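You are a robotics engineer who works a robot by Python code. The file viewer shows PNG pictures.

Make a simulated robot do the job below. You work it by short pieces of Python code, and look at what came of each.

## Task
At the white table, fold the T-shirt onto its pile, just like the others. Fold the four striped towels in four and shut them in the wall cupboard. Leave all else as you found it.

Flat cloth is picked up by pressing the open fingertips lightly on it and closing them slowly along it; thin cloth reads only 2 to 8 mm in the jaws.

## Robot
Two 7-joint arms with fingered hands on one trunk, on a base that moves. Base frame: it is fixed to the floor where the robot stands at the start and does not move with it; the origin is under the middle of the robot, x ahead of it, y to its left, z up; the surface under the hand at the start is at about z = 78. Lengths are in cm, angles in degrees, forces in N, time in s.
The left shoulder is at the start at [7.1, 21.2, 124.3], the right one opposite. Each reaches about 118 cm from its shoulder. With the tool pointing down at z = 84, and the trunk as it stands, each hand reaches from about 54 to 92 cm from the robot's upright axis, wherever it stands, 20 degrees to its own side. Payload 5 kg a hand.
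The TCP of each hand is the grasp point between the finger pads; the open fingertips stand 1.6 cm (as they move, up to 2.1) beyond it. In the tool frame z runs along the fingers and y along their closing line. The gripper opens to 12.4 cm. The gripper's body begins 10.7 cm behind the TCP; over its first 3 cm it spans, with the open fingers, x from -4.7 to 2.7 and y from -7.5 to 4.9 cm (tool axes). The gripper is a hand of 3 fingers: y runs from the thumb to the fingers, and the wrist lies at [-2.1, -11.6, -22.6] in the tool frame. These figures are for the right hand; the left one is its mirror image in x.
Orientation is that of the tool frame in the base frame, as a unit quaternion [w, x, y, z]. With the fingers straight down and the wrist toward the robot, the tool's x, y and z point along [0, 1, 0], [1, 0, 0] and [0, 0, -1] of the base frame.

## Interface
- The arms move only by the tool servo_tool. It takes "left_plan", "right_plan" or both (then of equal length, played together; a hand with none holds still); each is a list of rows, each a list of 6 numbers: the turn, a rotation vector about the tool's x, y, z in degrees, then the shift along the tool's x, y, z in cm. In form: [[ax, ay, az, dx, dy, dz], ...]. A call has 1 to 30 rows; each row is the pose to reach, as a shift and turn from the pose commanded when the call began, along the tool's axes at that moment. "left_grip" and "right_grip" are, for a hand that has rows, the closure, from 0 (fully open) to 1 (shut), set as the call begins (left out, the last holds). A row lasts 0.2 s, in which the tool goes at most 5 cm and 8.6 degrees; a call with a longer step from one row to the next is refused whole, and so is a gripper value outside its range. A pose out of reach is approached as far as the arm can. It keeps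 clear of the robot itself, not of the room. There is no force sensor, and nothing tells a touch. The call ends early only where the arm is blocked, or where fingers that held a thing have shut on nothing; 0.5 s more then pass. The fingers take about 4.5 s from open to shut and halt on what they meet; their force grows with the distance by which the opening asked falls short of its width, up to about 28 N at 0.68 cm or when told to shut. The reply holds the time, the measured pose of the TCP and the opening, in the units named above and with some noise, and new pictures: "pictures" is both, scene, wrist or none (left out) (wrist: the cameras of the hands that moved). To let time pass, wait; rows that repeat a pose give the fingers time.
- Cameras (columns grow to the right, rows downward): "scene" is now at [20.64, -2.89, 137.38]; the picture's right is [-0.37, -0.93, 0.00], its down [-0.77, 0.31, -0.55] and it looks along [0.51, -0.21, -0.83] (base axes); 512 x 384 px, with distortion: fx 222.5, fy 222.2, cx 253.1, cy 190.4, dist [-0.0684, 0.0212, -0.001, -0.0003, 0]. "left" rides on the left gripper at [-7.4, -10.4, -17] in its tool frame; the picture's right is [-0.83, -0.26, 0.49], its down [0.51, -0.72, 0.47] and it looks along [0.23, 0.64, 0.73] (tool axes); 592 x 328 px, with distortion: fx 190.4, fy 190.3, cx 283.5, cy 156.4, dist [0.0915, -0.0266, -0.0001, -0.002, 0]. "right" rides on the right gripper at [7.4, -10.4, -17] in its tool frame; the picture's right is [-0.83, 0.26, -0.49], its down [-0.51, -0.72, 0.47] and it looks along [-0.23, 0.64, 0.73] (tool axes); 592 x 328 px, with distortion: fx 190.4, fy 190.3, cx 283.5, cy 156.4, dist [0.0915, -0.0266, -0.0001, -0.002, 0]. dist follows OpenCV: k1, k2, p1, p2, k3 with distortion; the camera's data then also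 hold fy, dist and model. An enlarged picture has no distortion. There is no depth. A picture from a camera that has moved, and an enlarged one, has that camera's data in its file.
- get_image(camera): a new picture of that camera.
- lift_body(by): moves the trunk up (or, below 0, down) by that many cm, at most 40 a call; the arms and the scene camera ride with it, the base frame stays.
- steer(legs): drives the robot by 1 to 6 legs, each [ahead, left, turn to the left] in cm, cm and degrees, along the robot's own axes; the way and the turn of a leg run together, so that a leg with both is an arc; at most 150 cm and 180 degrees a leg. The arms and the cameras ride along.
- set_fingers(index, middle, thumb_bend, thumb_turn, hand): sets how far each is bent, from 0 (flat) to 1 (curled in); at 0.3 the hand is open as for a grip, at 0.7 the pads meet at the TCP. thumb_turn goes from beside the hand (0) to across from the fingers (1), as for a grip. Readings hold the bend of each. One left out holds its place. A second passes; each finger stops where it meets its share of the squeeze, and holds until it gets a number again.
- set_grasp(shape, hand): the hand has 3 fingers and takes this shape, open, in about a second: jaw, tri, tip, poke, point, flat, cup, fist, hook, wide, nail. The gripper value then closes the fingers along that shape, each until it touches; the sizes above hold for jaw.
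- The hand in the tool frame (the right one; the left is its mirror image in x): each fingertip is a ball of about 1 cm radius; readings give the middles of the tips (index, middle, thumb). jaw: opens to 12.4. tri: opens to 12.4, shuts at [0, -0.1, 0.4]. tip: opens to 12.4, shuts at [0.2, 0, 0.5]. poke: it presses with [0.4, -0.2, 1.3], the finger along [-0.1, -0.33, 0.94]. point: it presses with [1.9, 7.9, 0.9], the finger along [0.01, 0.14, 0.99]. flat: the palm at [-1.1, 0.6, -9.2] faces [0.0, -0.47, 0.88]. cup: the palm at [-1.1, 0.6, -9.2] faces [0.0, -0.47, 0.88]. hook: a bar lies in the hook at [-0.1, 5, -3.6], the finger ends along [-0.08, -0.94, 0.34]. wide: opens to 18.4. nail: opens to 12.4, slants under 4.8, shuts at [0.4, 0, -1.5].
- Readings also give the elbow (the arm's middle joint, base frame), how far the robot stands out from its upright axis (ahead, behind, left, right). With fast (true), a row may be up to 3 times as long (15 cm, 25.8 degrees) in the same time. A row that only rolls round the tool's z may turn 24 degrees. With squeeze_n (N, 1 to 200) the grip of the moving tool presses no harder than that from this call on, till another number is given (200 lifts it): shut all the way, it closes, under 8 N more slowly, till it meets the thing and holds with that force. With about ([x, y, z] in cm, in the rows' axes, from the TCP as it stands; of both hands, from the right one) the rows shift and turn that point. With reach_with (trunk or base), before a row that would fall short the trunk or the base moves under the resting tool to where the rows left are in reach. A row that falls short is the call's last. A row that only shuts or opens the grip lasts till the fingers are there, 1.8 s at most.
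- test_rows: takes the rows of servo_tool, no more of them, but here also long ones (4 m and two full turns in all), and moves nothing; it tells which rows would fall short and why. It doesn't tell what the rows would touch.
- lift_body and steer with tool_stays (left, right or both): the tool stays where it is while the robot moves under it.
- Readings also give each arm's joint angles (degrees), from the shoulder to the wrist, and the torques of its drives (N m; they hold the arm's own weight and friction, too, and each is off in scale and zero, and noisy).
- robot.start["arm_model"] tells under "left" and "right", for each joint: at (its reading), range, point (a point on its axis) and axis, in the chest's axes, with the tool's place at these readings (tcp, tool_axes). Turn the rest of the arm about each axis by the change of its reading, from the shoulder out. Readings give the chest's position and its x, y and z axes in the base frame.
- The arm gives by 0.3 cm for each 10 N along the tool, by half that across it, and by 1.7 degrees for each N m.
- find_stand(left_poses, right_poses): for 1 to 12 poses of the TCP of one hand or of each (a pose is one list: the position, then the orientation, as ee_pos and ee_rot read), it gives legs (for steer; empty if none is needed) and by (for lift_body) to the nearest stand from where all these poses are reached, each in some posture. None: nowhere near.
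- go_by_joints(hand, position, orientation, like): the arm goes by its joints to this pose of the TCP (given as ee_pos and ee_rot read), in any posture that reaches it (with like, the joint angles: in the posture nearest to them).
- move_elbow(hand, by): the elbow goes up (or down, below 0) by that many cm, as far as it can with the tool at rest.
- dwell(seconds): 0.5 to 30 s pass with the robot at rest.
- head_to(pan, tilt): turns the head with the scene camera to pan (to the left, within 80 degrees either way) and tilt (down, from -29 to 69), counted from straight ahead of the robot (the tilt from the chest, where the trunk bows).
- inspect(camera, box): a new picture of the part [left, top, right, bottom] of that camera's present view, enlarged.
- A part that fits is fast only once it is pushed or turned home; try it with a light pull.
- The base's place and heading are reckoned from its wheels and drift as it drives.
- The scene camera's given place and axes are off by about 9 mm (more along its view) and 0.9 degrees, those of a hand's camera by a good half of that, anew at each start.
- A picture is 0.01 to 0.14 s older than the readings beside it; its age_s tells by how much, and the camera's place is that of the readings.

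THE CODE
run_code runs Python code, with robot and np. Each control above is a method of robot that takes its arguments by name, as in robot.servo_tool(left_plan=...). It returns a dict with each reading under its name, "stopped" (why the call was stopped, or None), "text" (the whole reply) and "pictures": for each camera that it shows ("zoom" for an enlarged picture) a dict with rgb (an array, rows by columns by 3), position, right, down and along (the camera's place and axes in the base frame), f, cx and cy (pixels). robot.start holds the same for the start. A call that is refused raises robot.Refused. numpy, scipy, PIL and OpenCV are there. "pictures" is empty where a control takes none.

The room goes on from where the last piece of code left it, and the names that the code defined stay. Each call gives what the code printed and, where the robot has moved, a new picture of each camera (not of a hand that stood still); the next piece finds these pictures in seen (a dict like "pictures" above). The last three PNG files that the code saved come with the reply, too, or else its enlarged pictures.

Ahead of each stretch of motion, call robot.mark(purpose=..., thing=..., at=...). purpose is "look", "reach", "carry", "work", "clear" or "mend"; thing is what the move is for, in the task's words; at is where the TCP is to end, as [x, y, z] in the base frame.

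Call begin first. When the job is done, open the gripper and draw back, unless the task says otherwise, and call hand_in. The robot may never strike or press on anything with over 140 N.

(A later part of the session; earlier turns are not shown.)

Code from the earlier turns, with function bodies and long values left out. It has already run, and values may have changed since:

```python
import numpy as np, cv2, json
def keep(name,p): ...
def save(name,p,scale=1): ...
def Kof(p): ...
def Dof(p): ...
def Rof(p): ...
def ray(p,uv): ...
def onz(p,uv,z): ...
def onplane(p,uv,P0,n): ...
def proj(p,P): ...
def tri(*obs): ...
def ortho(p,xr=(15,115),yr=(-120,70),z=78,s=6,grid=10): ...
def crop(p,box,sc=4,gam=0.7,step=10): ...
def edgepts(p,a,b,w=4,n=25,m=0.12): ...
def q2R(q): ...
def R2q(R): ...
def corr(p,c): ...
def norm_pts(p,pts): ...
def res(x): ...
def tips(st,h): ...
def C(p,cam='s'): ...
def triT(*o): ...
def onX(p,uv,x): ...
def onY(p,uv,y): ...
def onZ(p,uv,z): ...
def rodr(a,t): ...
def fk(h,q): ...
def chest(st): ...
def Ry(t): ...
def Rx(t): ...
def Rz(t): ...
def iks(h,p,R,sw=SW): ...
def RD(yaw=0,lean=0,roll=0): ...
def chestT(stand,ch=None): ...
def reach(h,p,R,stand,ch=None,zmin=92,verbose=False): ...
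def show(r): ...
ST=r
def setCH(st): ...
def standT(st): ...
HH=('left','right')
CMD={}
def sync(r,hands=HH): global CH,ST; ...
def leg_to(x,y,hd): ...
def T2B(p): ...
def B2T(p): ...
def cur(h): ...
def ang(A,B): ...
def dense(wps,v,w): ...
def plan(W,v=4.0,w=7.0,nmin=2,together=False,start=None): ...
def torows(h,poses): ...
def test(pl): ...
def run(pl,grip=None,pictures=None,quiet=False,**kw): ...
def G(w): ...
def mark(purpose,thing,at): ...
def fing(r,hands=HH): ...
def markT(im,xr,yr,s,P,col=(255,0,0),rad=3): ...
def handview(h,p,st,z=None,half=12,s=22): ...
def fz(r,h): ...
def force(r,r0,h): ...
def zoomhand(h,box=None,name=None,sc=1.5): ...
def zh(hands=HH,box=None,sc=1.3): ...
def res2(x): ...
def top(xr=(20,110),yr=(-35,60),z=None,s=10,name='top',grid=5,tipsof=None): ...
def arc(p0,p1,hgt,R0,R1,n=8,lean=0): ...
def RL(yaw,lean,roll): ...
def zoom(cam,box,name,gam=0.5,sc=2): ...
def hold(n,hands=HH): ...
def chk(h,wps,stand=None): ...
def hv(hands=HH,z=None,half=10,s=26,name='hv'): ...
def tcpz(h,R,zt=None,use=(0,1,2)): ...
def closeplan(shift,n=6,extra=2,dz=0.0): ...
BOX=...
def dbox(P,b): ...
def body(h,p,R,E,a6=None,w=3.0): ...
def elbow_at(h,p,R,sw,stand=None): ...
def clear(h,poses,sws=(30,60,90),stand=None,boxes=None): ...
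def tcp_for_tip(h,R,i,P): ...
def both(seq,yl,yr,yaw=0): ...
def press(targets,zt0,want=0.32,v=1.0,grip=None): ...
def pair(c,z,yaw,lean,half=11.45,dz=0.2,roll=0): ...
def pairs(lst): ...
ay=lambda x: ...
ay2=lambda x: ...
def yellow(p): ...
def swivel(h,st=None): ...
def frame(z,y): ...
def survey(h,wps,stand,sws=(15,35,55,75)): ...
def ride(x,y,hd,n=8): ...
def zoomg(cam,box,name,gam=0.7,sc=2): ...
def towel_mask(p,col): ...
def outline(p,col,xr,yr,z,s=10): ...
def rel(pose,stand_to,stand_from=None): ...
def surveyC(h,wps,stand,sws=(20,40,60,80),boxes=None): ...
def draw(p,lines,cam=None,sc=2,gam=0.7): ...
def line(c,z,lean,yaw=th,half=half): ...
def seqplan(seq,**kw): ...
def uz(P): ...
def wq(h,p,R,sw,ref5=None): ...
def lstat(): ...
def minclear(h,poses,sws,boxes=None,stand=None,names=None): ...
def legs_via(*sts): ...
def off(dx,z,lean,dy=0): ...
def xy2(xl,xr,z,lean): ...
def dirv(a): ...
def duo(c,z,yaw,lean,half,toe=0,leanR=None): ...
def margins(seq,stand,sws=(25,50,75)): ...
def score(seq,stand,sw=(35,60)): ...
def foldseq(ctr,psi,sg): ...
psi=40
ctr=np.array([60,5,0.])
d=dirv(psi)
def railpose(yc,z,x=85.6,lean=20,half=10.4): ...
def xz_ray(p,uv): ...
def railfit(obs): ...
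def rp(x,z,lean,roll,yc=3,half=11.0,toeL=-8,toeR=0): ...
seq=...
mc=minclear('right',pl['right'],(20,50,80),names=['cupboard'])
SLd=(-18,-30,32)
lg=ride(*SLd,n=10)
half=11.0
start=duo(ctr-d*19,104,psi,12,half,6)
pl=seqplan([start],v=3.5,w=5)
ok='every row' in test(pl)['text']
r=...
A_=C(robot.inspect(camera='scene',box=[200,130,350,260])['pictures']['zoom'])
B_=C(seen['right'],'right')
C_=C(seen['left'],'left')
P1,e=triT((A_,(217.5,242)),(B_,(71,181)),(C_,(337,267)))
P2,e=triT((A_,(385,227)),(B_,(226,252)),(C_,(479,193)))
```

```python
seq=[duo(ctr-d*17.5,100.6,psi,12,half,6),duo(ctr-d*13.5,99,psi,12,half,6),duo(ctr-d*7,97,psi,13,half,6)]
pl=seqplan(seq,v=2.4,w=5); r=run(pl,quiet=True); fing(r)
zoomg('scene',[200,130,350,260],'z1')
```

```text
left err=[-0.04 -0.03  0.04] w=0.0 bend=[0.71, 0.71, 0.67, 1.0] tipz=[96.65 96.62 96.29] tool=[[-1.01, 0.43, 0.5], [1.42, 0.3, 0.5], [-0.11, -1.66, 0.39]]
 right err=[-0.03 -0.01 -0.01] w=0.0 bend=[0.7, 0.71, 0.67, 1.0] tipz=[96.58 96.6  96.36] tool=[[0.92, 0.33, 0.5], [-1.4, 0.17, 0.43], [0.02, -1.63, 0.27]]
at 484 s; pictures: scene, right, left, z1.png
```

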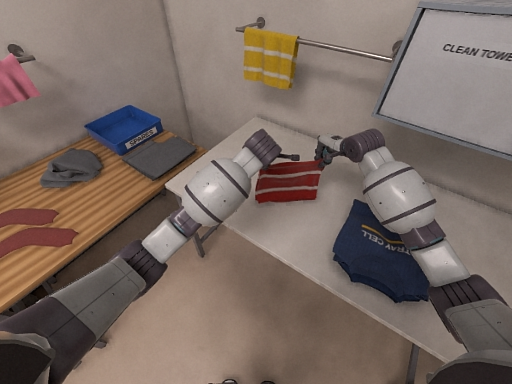

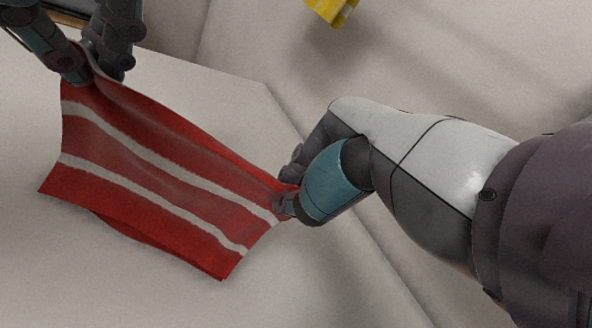

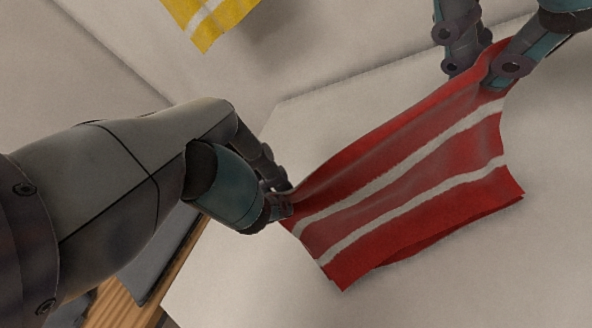

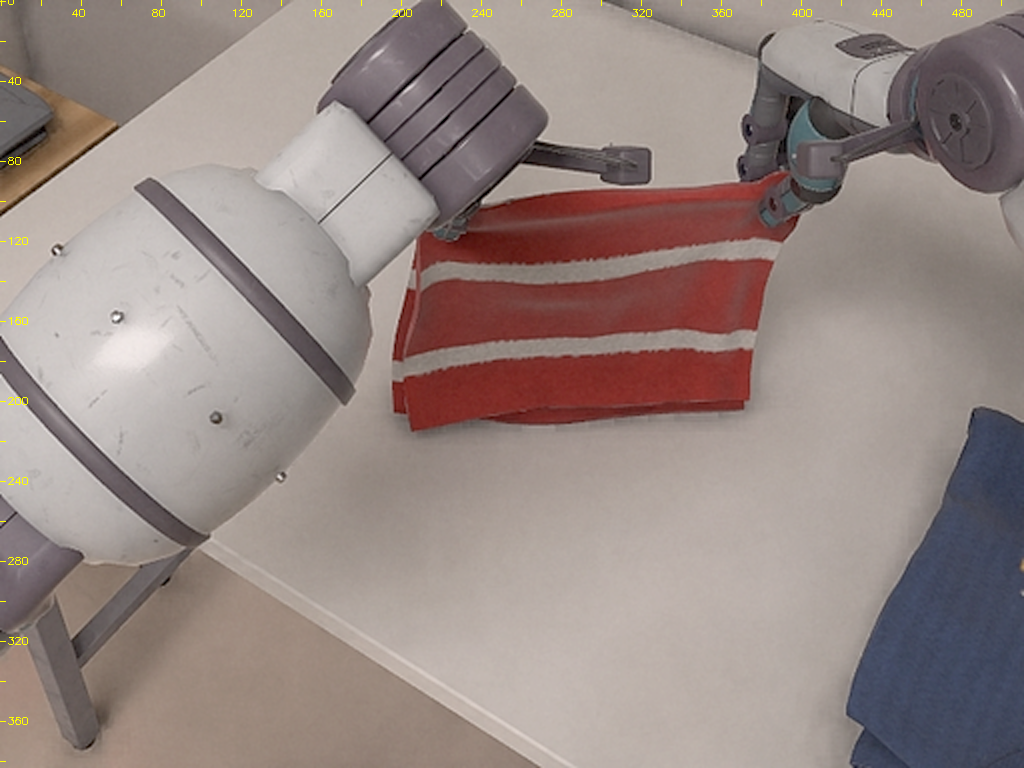

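```python
seq=[duo(ctr-d*1,92.3,psi,15,half,6),duo(ctr+d*5,86,psi,17,half,6),duo(ctr+d*9.5,81.5,psi,19,half,6)]
pl=seqplan(seq,v=2.4,w=5); print('every row' in test(pl)['text']); clear('right',pl['right'],(30,55,80)); r=run(pl,quiet=True); fing(r)
mark('clear','red striped towel',ctr+d*10+[0,0,88])
pl=seqplan([duo(ctr+d*11,82.2,psi,20,half,6)],v=0.3,w=5,nmin=6); r=run(pl,grip={'left':G(4.3),'right':G(4.3)},quiet=True); fing(r)
pl=seqplan([duo(ctr+d*10.5,86,psi,20,half,6),duo(ctr+d*3,92,psi-4,20,half+1,9)],v=3,w=5); r=run(pl)
S9=top(xr=(35,85),yr=(-22,32),s=16,z=78.9)
```

```text
11 rows; every row is in reach
left fingertips at the last pose, as now bent (base frame): [[64.0, 0.7, 81.2], [63.2, 2.9, 81.2], [61.9, 0.9, 80.7]]
right fingertips at the last pose, as now bent (base frame): [[72.0, -17.7, 81.2], [72.9, -19.8, 81.2], [70.7, -19.5, 80.7]]
True
right {('table', 30): (5.1, 10, 6), ('cupboard', 55): (5.5, 3, 9), ('table', 55): (5.1, 10, 6), ('cupboard', 80): (5.0, 4, 9), ('table', 80): (5.1, 10, 6)}
 left err=[-0.1  -0.03  0.07] w=0.0 bend=[0.71, 0.71, 0.67, 1.0] tipz=[81.23 81.2  80.66] tool=[[-1.01, 0.43, 0.5], [1.42, 0.3, 0.5], [-0.11, -1.66, 0.39]]
 right err=[-0.07  0.04  0.06] w=0.0 bend=[0.7, 0.71, 0.67, 1.0] tipz=[81.2  81.13 80.76] tool=[[0.92, 0.33, 0.5], [-1.42, 0.17, 0.51], [0.05, -1.56, 0.31]]
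 left err=[-0.11  0.06  0.1 ] w=4.32 bend=[0.56, 0.56, 0.56, 1.0] tipz=[82.93 82.91 80.9 ] tool=[[-0.82, 3.15, 0.47], [1.55, 3.11, 0.49], [0.05, -3.22, 0.32]]
 right err=[-0.   -0.06  0.04] w=4.47 bend=[0.56, 0.56, 0.55, 1.0] tipz=[82.89 82.86 80.84] tool=[[0.82, 3.22, 0.47], [-1.51, 3.09, 0.46], [-0.07, -3.33, 0.29]]
t=489.8 stopped=None base=[-25.88, -22.59, 16.5] chest=[-26.85, -23.03, 137.56] bow=8.7 travel=[-55.6, 0.8]
 left: T[55.21 16.66 92.05] w=4.32 elbowT[ -6.  14. 103.] q=[49.4, 12.9, -45.0, 79.6, 1.3, -55.7, 42.1] tq=[38.04, -1.09, 10.6, 17.75, -0.92, 0.92, 0.31]
 right: T[69.38 -2.82 92.05] w=4.47 elbowT[ 28. -50. 103.] q=[42.4, 28.0, -25.3, 79.7, 31.0, -44.6, 7.0] tq=[35.0, 10.12, 11.83, 14.68, 0.35, 1.08, -0.06]
at 490 s; pictures: scene, right, left, top.png
```

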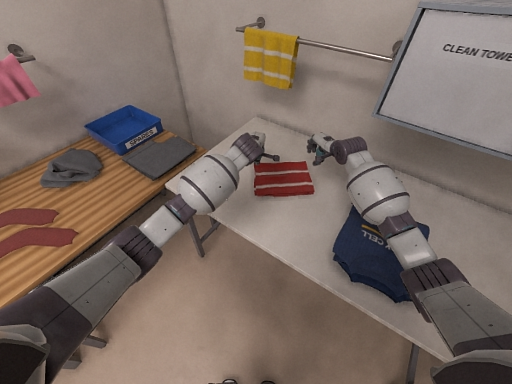

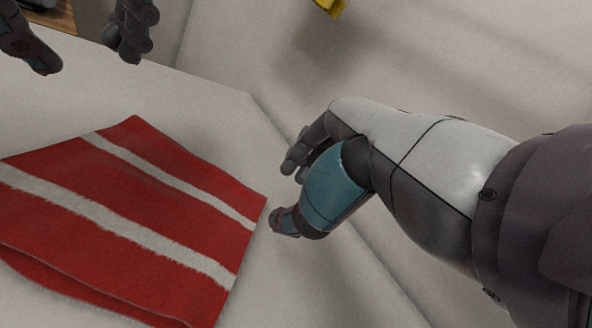

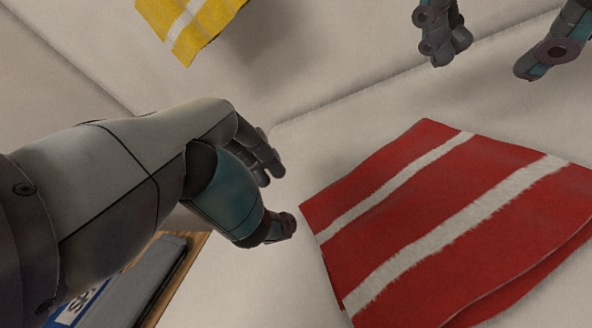

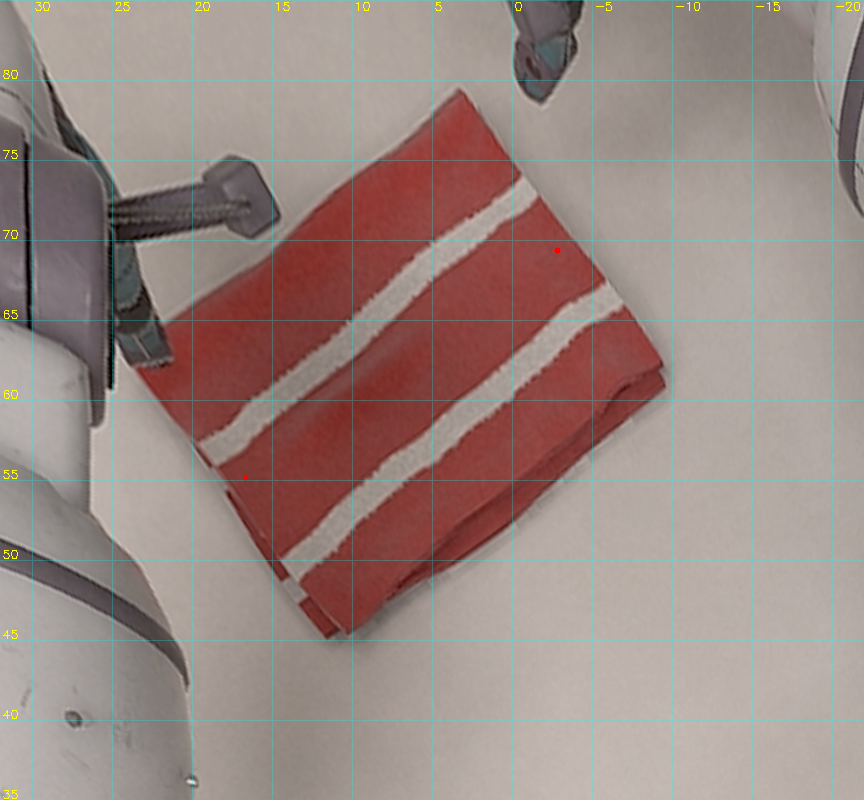

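```python
SF=(-12,19,-28)
Fr,Or,Ol,Fl=[np.array([*p,0.]) for p in ((79.3,3.3),(61.5,-9.3),(45.3,11),(63,24))]
psi=36; d=dirv(psi); e_=dirv(psi-90); yF=psi-90
pF=Fr-d*3.0; pO=Or+d*3.8; print(np.linalg.norm(pF-pO))
hov={'left':(pF-e_*1.5+[0,0,90],RD(yF-20,3)),'right':(pO-e_*1.5+[0,0,90],RD(yF+20,3))}
seqF=[hov,duo((pF+pO)/2-e_*12,91,yF,15,7.5,20),duo((pF+pO)/2-e_*23,82,yF,26,7.5,20)]
margins(seqF,SF); print(score(seqF,SF))
mark('reach','red striped towel',pO+[0,0,80])
pre={h:rel(hov[h],SF) for h in HH}; print(pre['left'][0],pre['right'][0])
pl=seqplan([pre],v=4,w=7); t=test(pl); clear('left',pl['left'],(20,50,80)); clear('right',pl['right'],(20,50,80))
```

```text
15.009006801546674
   l:40/51/59 q6=-64  r:24/31/32 q6=-77
   l:38/53/62 q6=-62  r:26/28/31 q6=-87
   l:38/53/60 q6=-60  r:26/22/20 q6=-93
(21, 0.9)
[38.33 40.2  90.  ] [39.95 25.28 90.  ]
12 rows; every row is in reach
left fingertips at the last pose, as now bent (base frame): [[50.5, 25.3, 89.8], [51.6, 27.3, 89.8], [45.4, 29.1, 89.6]]
right fingertips at the last pose, as now bent (base frame): [[48.5, 14.1, 89.8], [48.8, 11.8, 89.8], [42.3, 12.2, 89.6]]
left {}
right {('cupboard', 50): (5.9, 0, 9), ('cupboard', 80): (5.2, 0, 9)}
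at 490 s; pictures: scene
```

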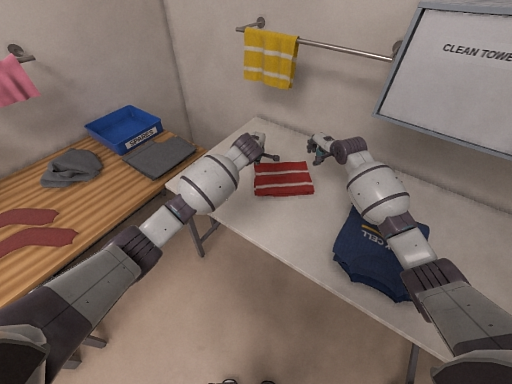

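```python
BOX['railtowels']=((82,18.5,108.5),(88,46,132)); BOX['rail']=((83.5,-17,128.5),(104,52,131.5))
def handgap(s,stand=None):
    B={}
    for h in HH:
        e=elbow_at(h,*s[h],[45],stand); P,rad=body(h,*s[h],e[0][0]); sg=1 if h=='right' else -1
        ex=[s[h][0]+s[h][1]@(np.array(a)*[sg,1,1]) for a in ((0.9,4,0),(0.9,6,-3),(0.9,7,-7),(0.9,5,-11),(0,-4,0),(0,-5.5,-4))]
        B[h]=(np.vstack([P,ex]),np.r_[rad,1.1,1.4,1.5,1.8,1.2,1.6])
    D=np.linalg.norm(B['left'][0][:,None]-B['right'][0][None],axis=2)-B['left'][1][:,None]-B['right'][1][None]
    return round(float(D.min()),1),np.unravel_index(D.argmin(),D.shape)
hov={h:(hov[h][0]-[0,0,4],hov[h][1]) for h in HH}
print([handgap(s,SF) for s in [hov]+seqF[1:]]); print(score([hov]+seqF[1:],SF))
pre={h:rel(hov[h],SF) for h in HH}
pl=seqplan([pre],v=4,w=7); print([handgap({h:pl[h][i] for h in HH})[0] for i in range(len(pl['left']))])
if 'every row' in test(pl)['text']:
    r=run(pl,grip={'left':G(4.8),'right':G(4.8)}); lg=ride(*SF,n=12); print(lg)
```

```text
[(4.4, (np.int64(0), np.int64(0))), (6.6, (np.int64(0), np.int64(0))), (7.7, (np.int64(18), np.int64(18)))]
(21, 1.4)
[9.7, 9.1, 8.5, 7.9, 7.3, 6.8, 6.3, 5.7, 5.3, 4.8, 4.5, 4.4]
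12 rows; every row is in reach
left fingertips at the last pose, as now bent (base frame): [[50.5, 25.3, 85.8], [51.6, 27.3, 85.8], [45.4, 29.1, 85.6]]
right fingertips at the last pose, as now bent (base frame): [[48.5, 14.1, 85.8], [48.9, 11.9, 85.8], [42.3, 12.2, 85.6]]
t=492.7 stopped=None base=[-25.89, -22.6, 16.5] chest=[-26.9, -23.08, 137.55] bow=8.7 travel=[-55.6, 0.8]
 left: T[38.24 40.25 86.15] w=4.71 elbowT[-14.  28. 113.] q=[59.8, 33.9, -49.2, 57.9, 80.1, -53.4, -41.2] tq=[39.75, 12.61, 13.48, 13.39, 0.71, 0.87, 0.32]
 right: T[39.96 25.24 86.06] w=4.8 elbowT[ 20. -25. 103.] q=[49.4, -1.4, -47.4, 71.6, -2.7, -75.8, 52.5] tq=[36.0, -9.8, 9.26, 15.61, -0.61, 0.41, -0.16]
left ends at [76.  3. 86.]
right ends at [64. -6. 86.]
{('left', 'railtowels'): (1.4, np.float64(1.0)), ('left', 'table'): (6.2, np.float64(1.0)), ('right', 'table'): (6.1, np.float64(1.0))}
[8.895422969424466, 50.09899664384711, -61.20000000000001]
at 493 s; pictures: scene, right, left
```

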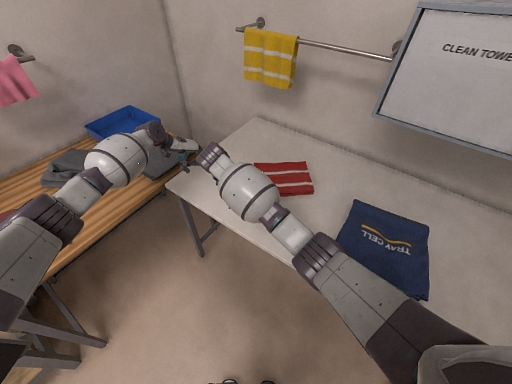

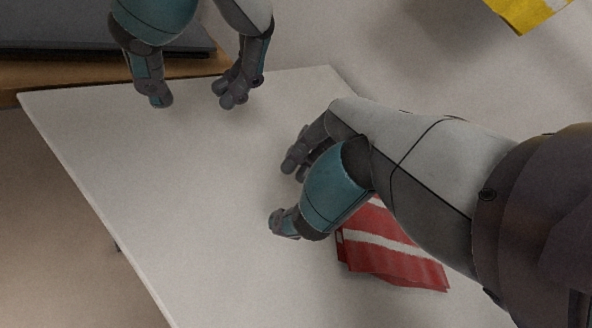

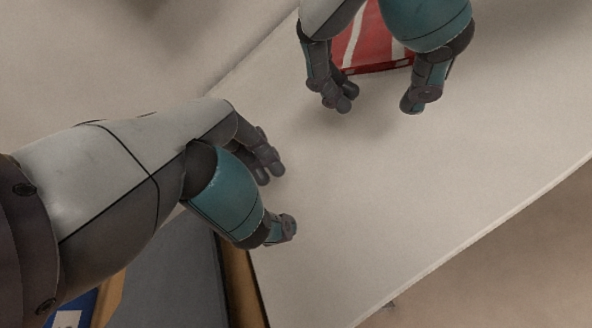

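```python
lg=ride(-14,19,-28,n=12); r=robot.steer(legs=[lg]); sync(r); show(r); print(standT(ST),swivel('left'),swivel('right'))
hv(half=14,s=21,z=78.9); S9=top(xr=(35,85),yr=(-22,32),s=16,z=78.9)
```

```text
left ends at [74.  3. 86.]
right ends at [62. -6. 86.]
{('left', 'railtowels'): (3.3, np.float64(1.0)), ('left', 'table'): (6.2, np.float64(1.0)), ('right', 'table'): (6.1, np.float64(1.0))}
t=497.9 stopped=None base=[-8.99, 20.79, -44.3] chest=[-9.31, 21.56, 137.54] bow=8.7 travel=[-55.6, 0.8]
 left: T[74.01  2.46 86.08] w=4.71 elbowT[ 37.  42. 113.] q=[59.8, 34.0, -49.2, 58.1, 80.0, -53.3, -41.0] tq=[41.31, 13.91, 13.05, 13.79, 0.83, 0.7, 0.22]
 right: T[61.87 -6.43 86.02] w=4.8 elbowT[  8. -14. 103.] q=[49.3, -1.4, -47.4, 71.6, -2.7, -75.8, 52.5] tq=[36.55, -11.14, 8.98, 15.17, -0.72, 0.47, -0.05]
(np.float64(-14.585049436334891), np.float64(17.329758594385186), np.float64(-27.599999999999998)) 66.0 20.0
at 498 s; pictures: scene, right, left, hv.png, top.png
```

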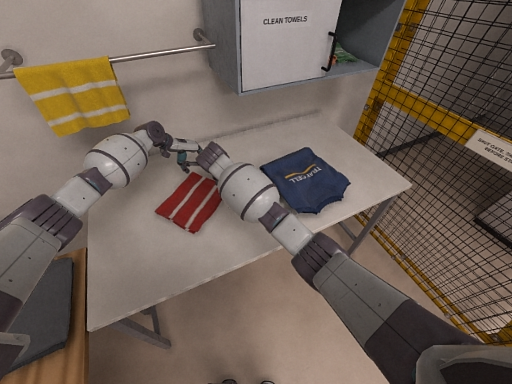

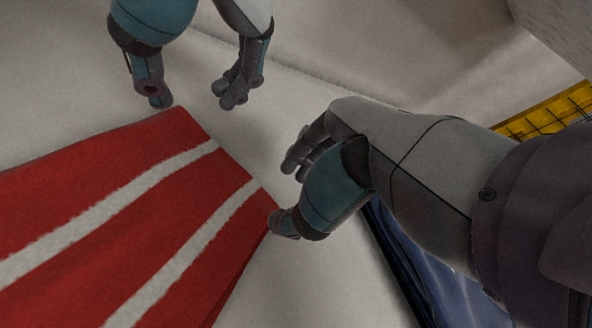

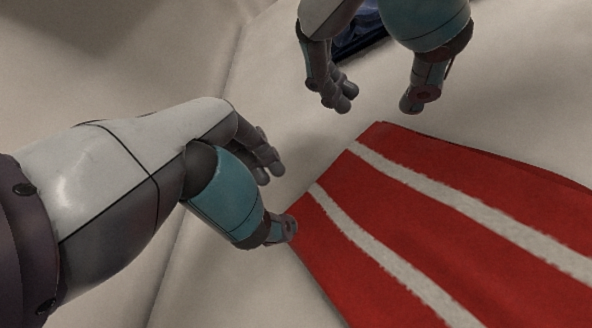

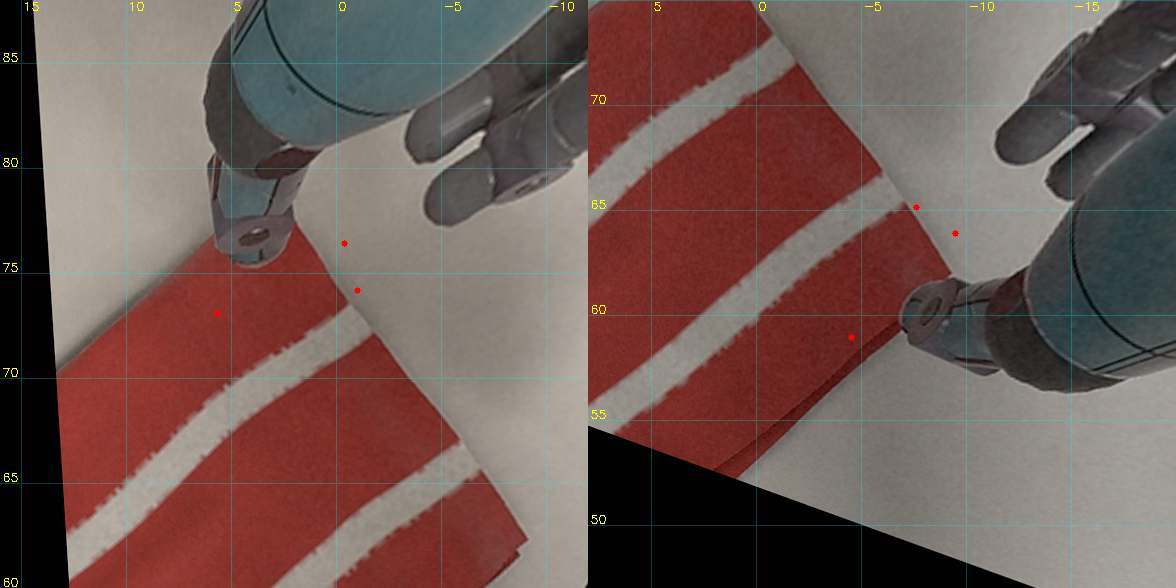

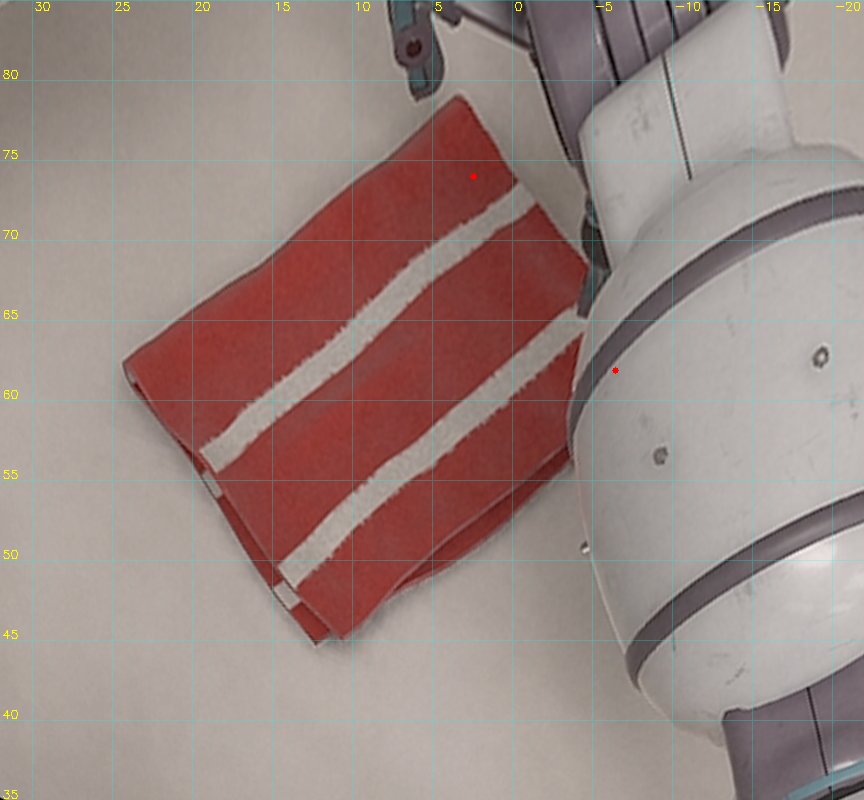

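```python
Or=np.array([62.0,-9.1,0]); gR=Or+d*3.8-e_*1.6; gL=Or+d*17.6-e_*1.6
RgL=RD(yF-20,-3.5); RgR=RD(yF+20,-3.5); print(handgap({'left':(gL+[0,0,80],RgL),'right':(gR+[0,0,80],RgR)}))
pl=plan({'left':[(gL+[0,0,82],RgL)],'right':[(gR+[0,0,82],RgR)]},v=2,w=4,together=True); r=run(pl,quiet=True)
r=press({'left':(gL[:2],RgL),'right':(gR[:2],RgR)},{'left':79.25,'right':79.5},v=1.1)
err=[(B2T(r[h+'_ee_pos'])-cur(h)[0])[2] for h in HH]
if all(0.18<e<0.6 for e in err):
    mark('work','red striped towel',gR-e_*22+[0,0,82])
    r=run(closeplan({'left':-1.0,'right':-1.0},n=8,extra=3),grip={'left':1,'right':1},quiet=True); fing(r)
zh()
```

```text
(1.9, (np.int64(0), np.int64(0)))
  tip heights [-0.67 -0.77 -0.22]
  tip heights [-0.71 -0.7   0.01]
 left err=[-0.02 -0.02  0.18] w=4.74 bend=[0.55, 0.55, 0.55, 1.0] tipz=[79.21 79.15 79.7 ] tool=[[-0.76, 3.32, 0.51], [1.49, 3.38, 0.56], [0.04, -3.36, 0.43]]
 right err=[-0.08  0.03  0.2 ] w=4.86 bend=[0.55, 0.55, 0.54, 1.0] tipz=[79.34 79.34 79.95] tool=[[0.8, 3.34, 0.51], [-1.45, 3.35, 0.5], [0.01, -3.43, 0.31]]
at 500 s; pictures: scene, right, left, zh.png
```

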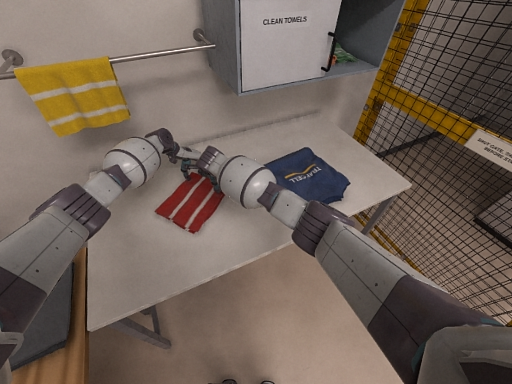

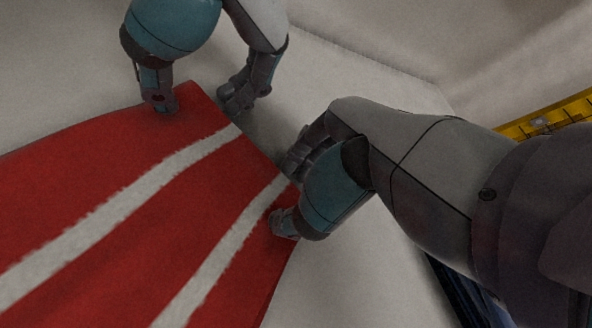

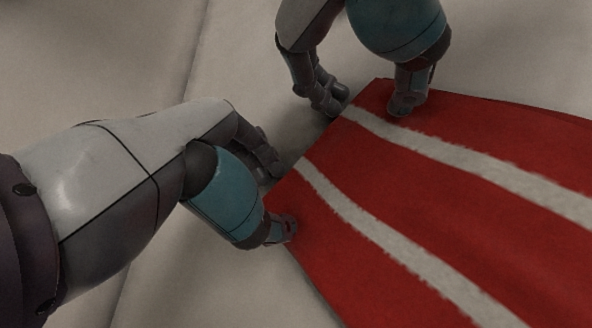

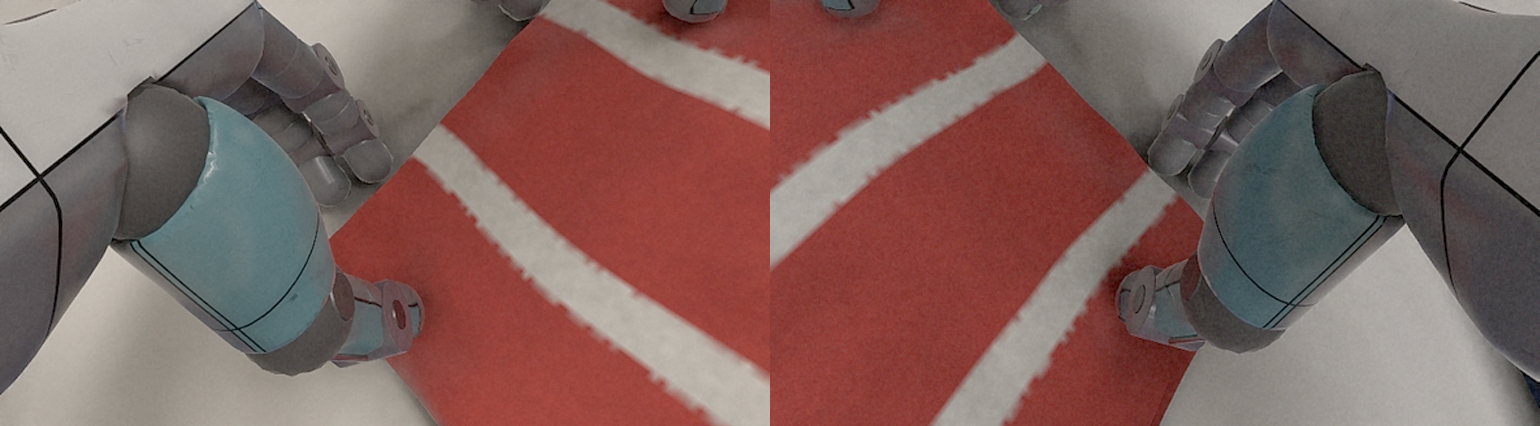

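```python
mark('work','red striped towel',gR-e_*22+[0,0,82])
for h in HH: CMD[h]=(CMD[h][0]-np.array([0,0,0.15]),CMD[h][1]) if False else CMD[h]
pl=closeplan({'left':-1.0,'right':-1.0},n=8,extra=3)
pl={h:[(p-np.array([0,0,0.15]),R) for p,R in pl[h]] for h in HH}
r=run(pl,grip={'left':1,'right':1},quiet=True); fing(r); zh()
```

```text
left err=[-0.12 -0.22  0.38] w=0.0 bend=[0.71, 0.72, 0.65, 1.0] tipz=[79.43 79.58 79.79] tool=[[-0.86, 0.23, 0.53], [1.56, 0.18, 0.38], [-0.14, -1.77, 0.29]]
 right err=[-0.02  0.11  0.43] w=0.0 bend=[0.71, 0.72, 0.64, 1.0] tipz=[79.72 79.83 79.82] tool=[[0.97, -0.01, 0.41], [-1.57, -0.16, 0.31], [0.09, -2.03, 0.43]]
at 503 s; pictures: scene, right, left, zh.png
```

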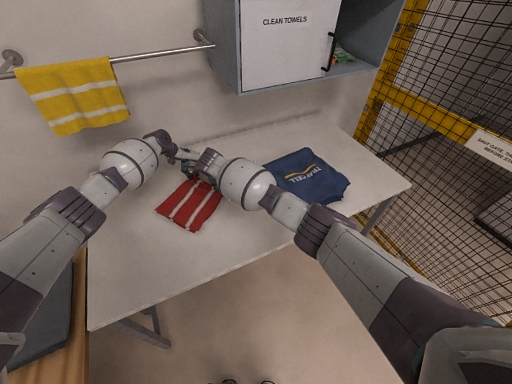

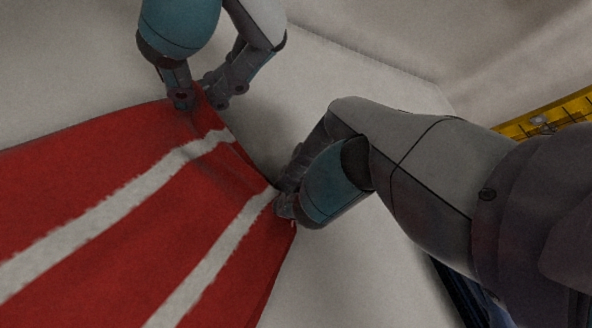

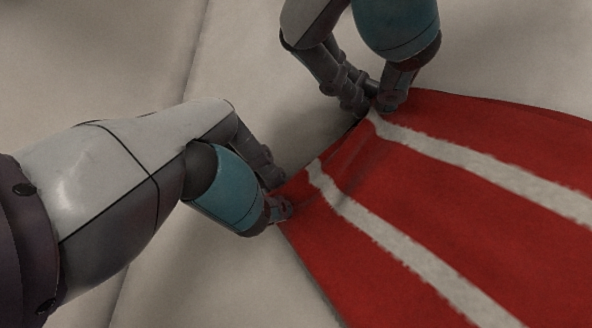

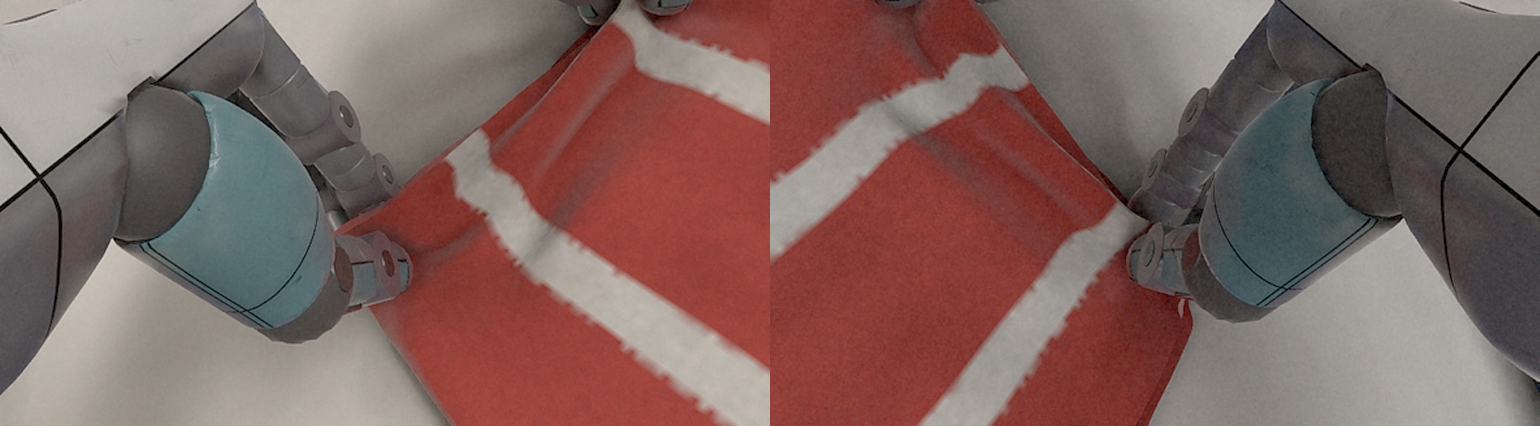

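```python
aL=(cur('left')[0]-Or)@d; aR=(cur('right')[0]-Or)@d; print(aL,aR,-(cur('left')[0]-Or)@e_,-(cur('right')[0]-Or)@e_)
def fb(bL,bR,z,lean,toe=20,sp=0,da=0): return {'left':(Or+d*(aL+sp+da)-e_*bL+[0,0,z],RD(yF-toe,lean)),'right':(Or+d*(aR-sp+da)-e_*bR+[0,0,z],RD(yF+toe,lean))}
seq=[fb(3.8,3.8,83.5,2,20,0.1),fb(8,8,87.3,10,18,0.3),fb(14,14,88,18,16,0.3)]
print([handgap(s)[0] for s in seq]); pl=seqplan(seq,v=2,w=4); clear('left',pl['left'],(40,65,85)); r=run(pl,quiet=True); fing(r); zh()
S9=top(xr=(35,85),yr=(-22,32),s=16,z=78.7)
```

```text
17.942020143325685 3.4579798566743323 2.539692620785899 2.5396926207859076
[3.9, 4.8, 4.8]
left {('railtowels', 40): (4.0, 1, 7), ('table', 40): (5.6, 0, 5), ('railtowels', 65): (3.9, 1, 7), ('table', 65): (5.6, 0, 5), ('railtowels', 85): (3.9, 1, 7), ('table', 85): (5.6, 0, 5)}
 left err=[-0.09 -0.21  0.07] w=0.0 bend=[0.7, 0.71, 0.67, 1.0] tipz=[87.73 87.62 87.31] tool=[[-0.9, 0.43, 0.5], [1.55, 0.23, 0.55], [0.02, -1.58, 0.29]]
 right err=[ 0.05 -0.    0.15] w=0.0 bend=[0.7, 0.72, 0.66, 1.0] tipz=[87.79 87.78 87.36] tool=[[0.9, 0.33, 0.49], [-1.56, -0.01, 0.38], [0.06, -1.58, 0.31]]
at 506 s; pictures: scene, right, left, zh.png, top.png
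```

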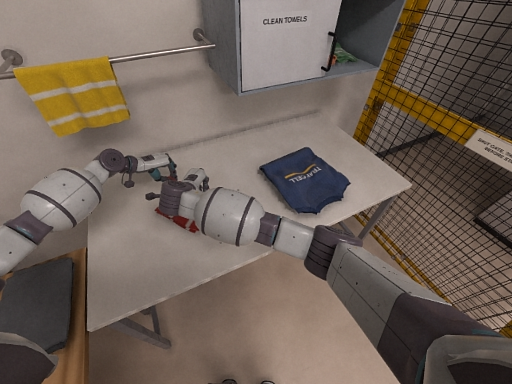

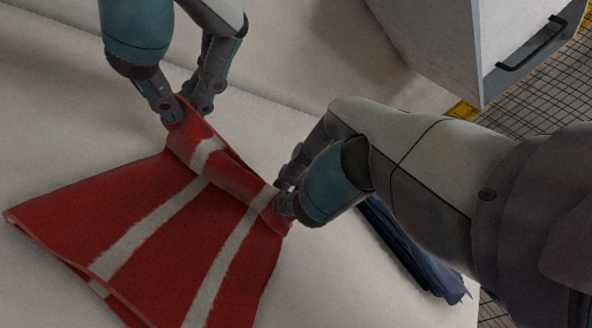

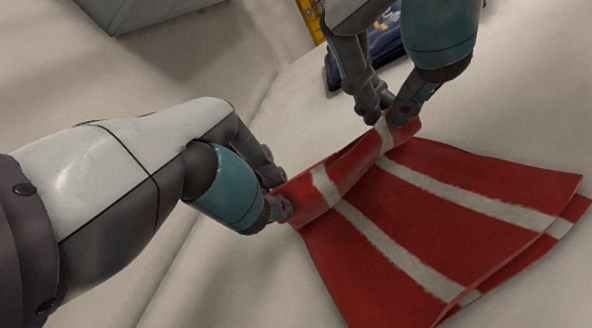

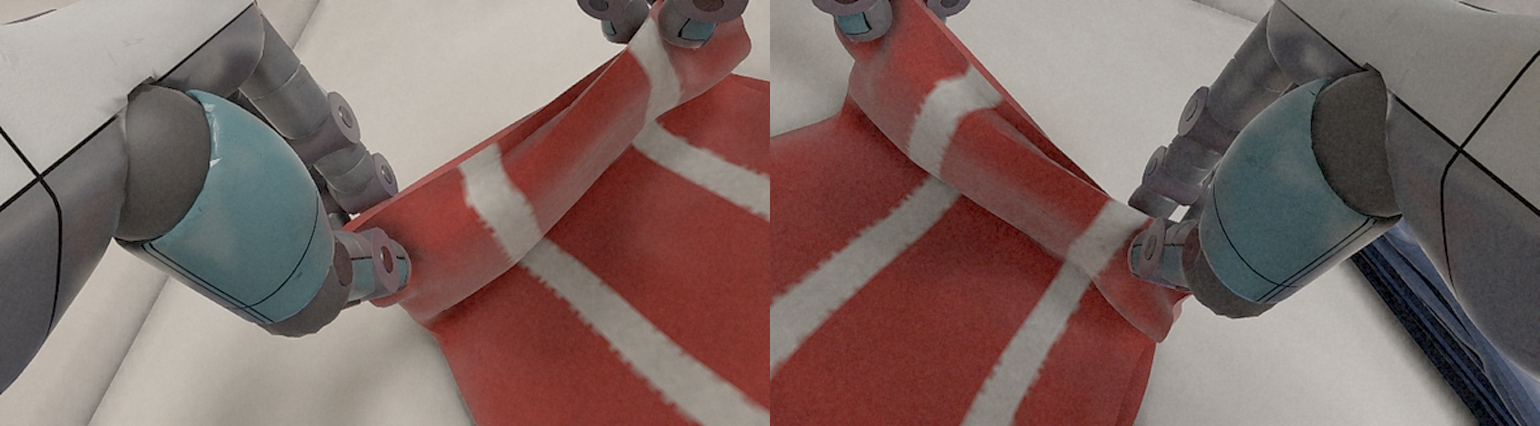

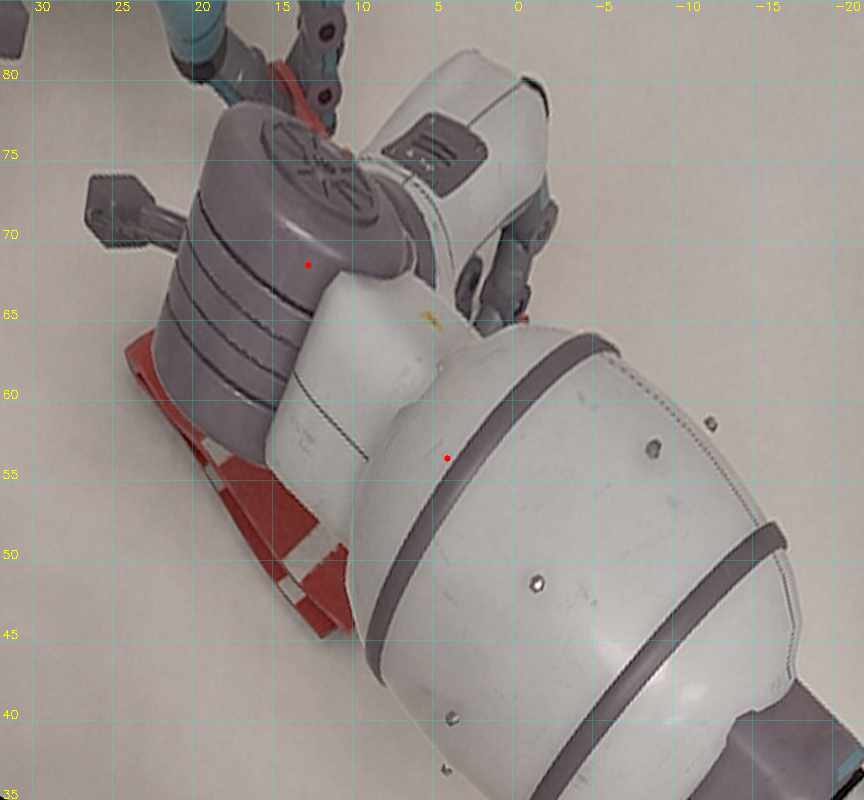

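```python
seq=[fb(19,19,86.3,24,16,0.3),fb(22.5,22.5,83.5,27,16,0.3),fb(24.2,24.2,82.2,27,16,0.3)]
margins(seq[-1:],standT(ST)); pl=seqplan(seq,v=1.8,w=4); print('every row' in test(pl)['text']); r=run(pl,quiet=True); fing(r); zh(); hv(half=14,s=21,z=79.0)
```

```text
l:38/53/60 q6=-58  r:21/18/16 q6=-97
8 rows; every row is in reach
left fingertips at the last pose, as now bent (base frame): [[65.0, 1.7, 82.0], [67.4, 2.0, 81.9], [65.8, 3.6, 81.3]]
right fingertips at the last pose, as now bent (base frame): [[52.8, -2.6, 82.0], [50.6, -3.6, 81.9], [51.1, -1.5, 81.2]]
True
 left err=[-0.09 -0.16  0.02] w=0.0 bend=[0.7, 0.71, 0.67, 1.0] tipz=[81.97 81.78 81.31] tool=[[-0.9, 0.43, 0.5], [1.27, 0.19, 0.59], [-0.1, -1.46, 0.28]]
 right err=[ 0.06 -0.   -0.03] w=0.0 bend=[0.7, 0.72, 0.66, 1.0] tipz=[81.89 81.86 81.17] tool=[[0.87, 0.5, 0.58], [-1.45, 0.1, 0.39], [0.06, -1.58, 0.31]]
at 508 s; pictures: scene, right, left, zh.png, hv.png
```

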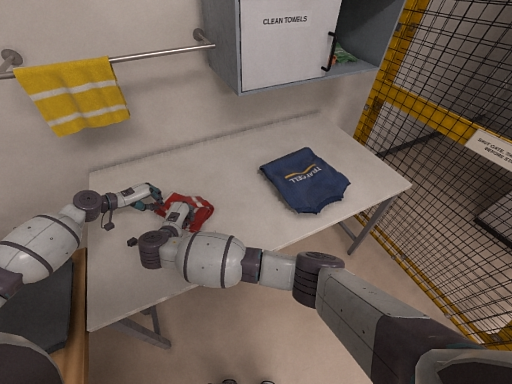

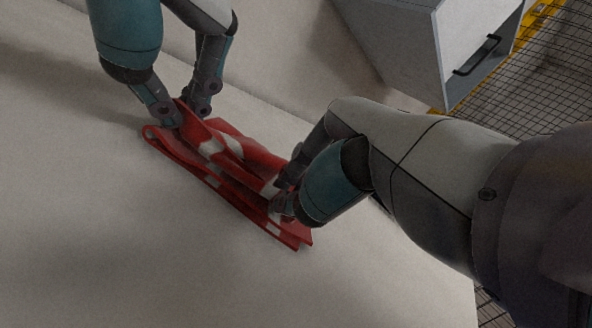

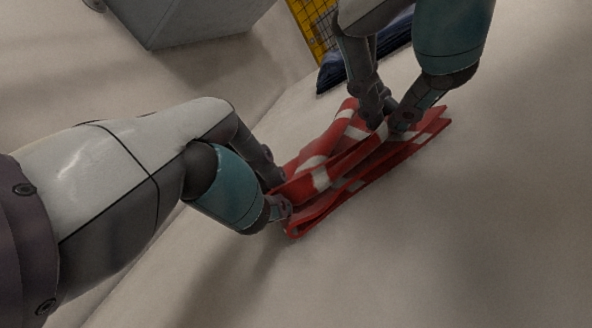

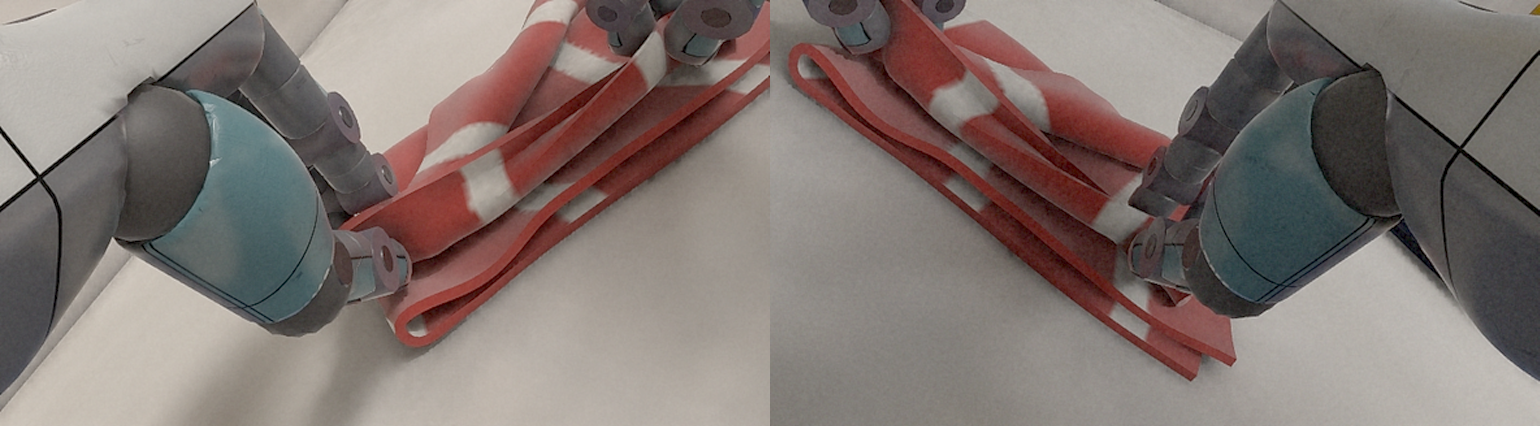

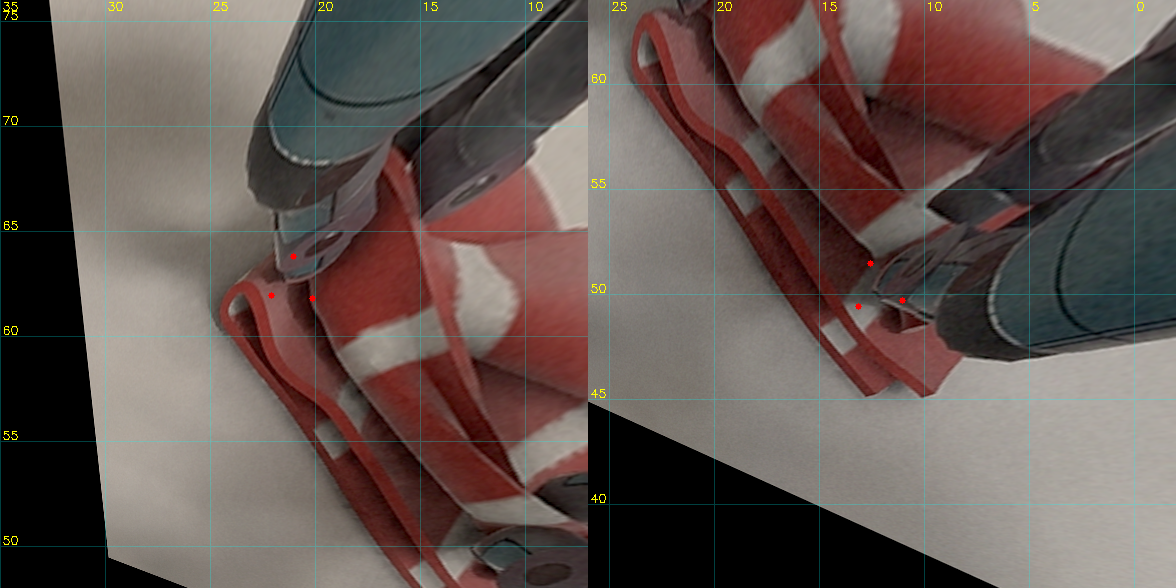

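```python
mark('clear','red striped towel',Or+d*aR-e_*28+[0,0,87])
pl=seqplan([fb(26.2,26.2,82.4,26,16,0.5)],v=0.35,w=4,nmin=6); r=run(pl,grip={'left':G(3.5),'right':G(3.5)},quiet=True); fing(r); zh(); zoomg('scene',[130,170,230,245],'z1')
```

```text
left err=[-0.07 -0.04  0.05] w=3.66 bend=[0.59, 0.59, 0.58, 1.0] tipz=[83.18 83.26 80.84] tool=[[-0.74, 2.66, 0.5], [1.57, 2.8, 0.48], [-0.02, -2.98, 0.33]]
 right err=[ 0.01  0.03 -0.01] w=3.66 bend=[0.59, 0.58, 0.58, 1.0] tipz=[83.14 83.21 80.87] tool=[[0.81, 2.65, 0.47], [-1.59, 2.85, 0.48], [0.01, -2.94, 0.25]]
at 510 s; pictures: scene, right, left, zh.png, z1.png
```

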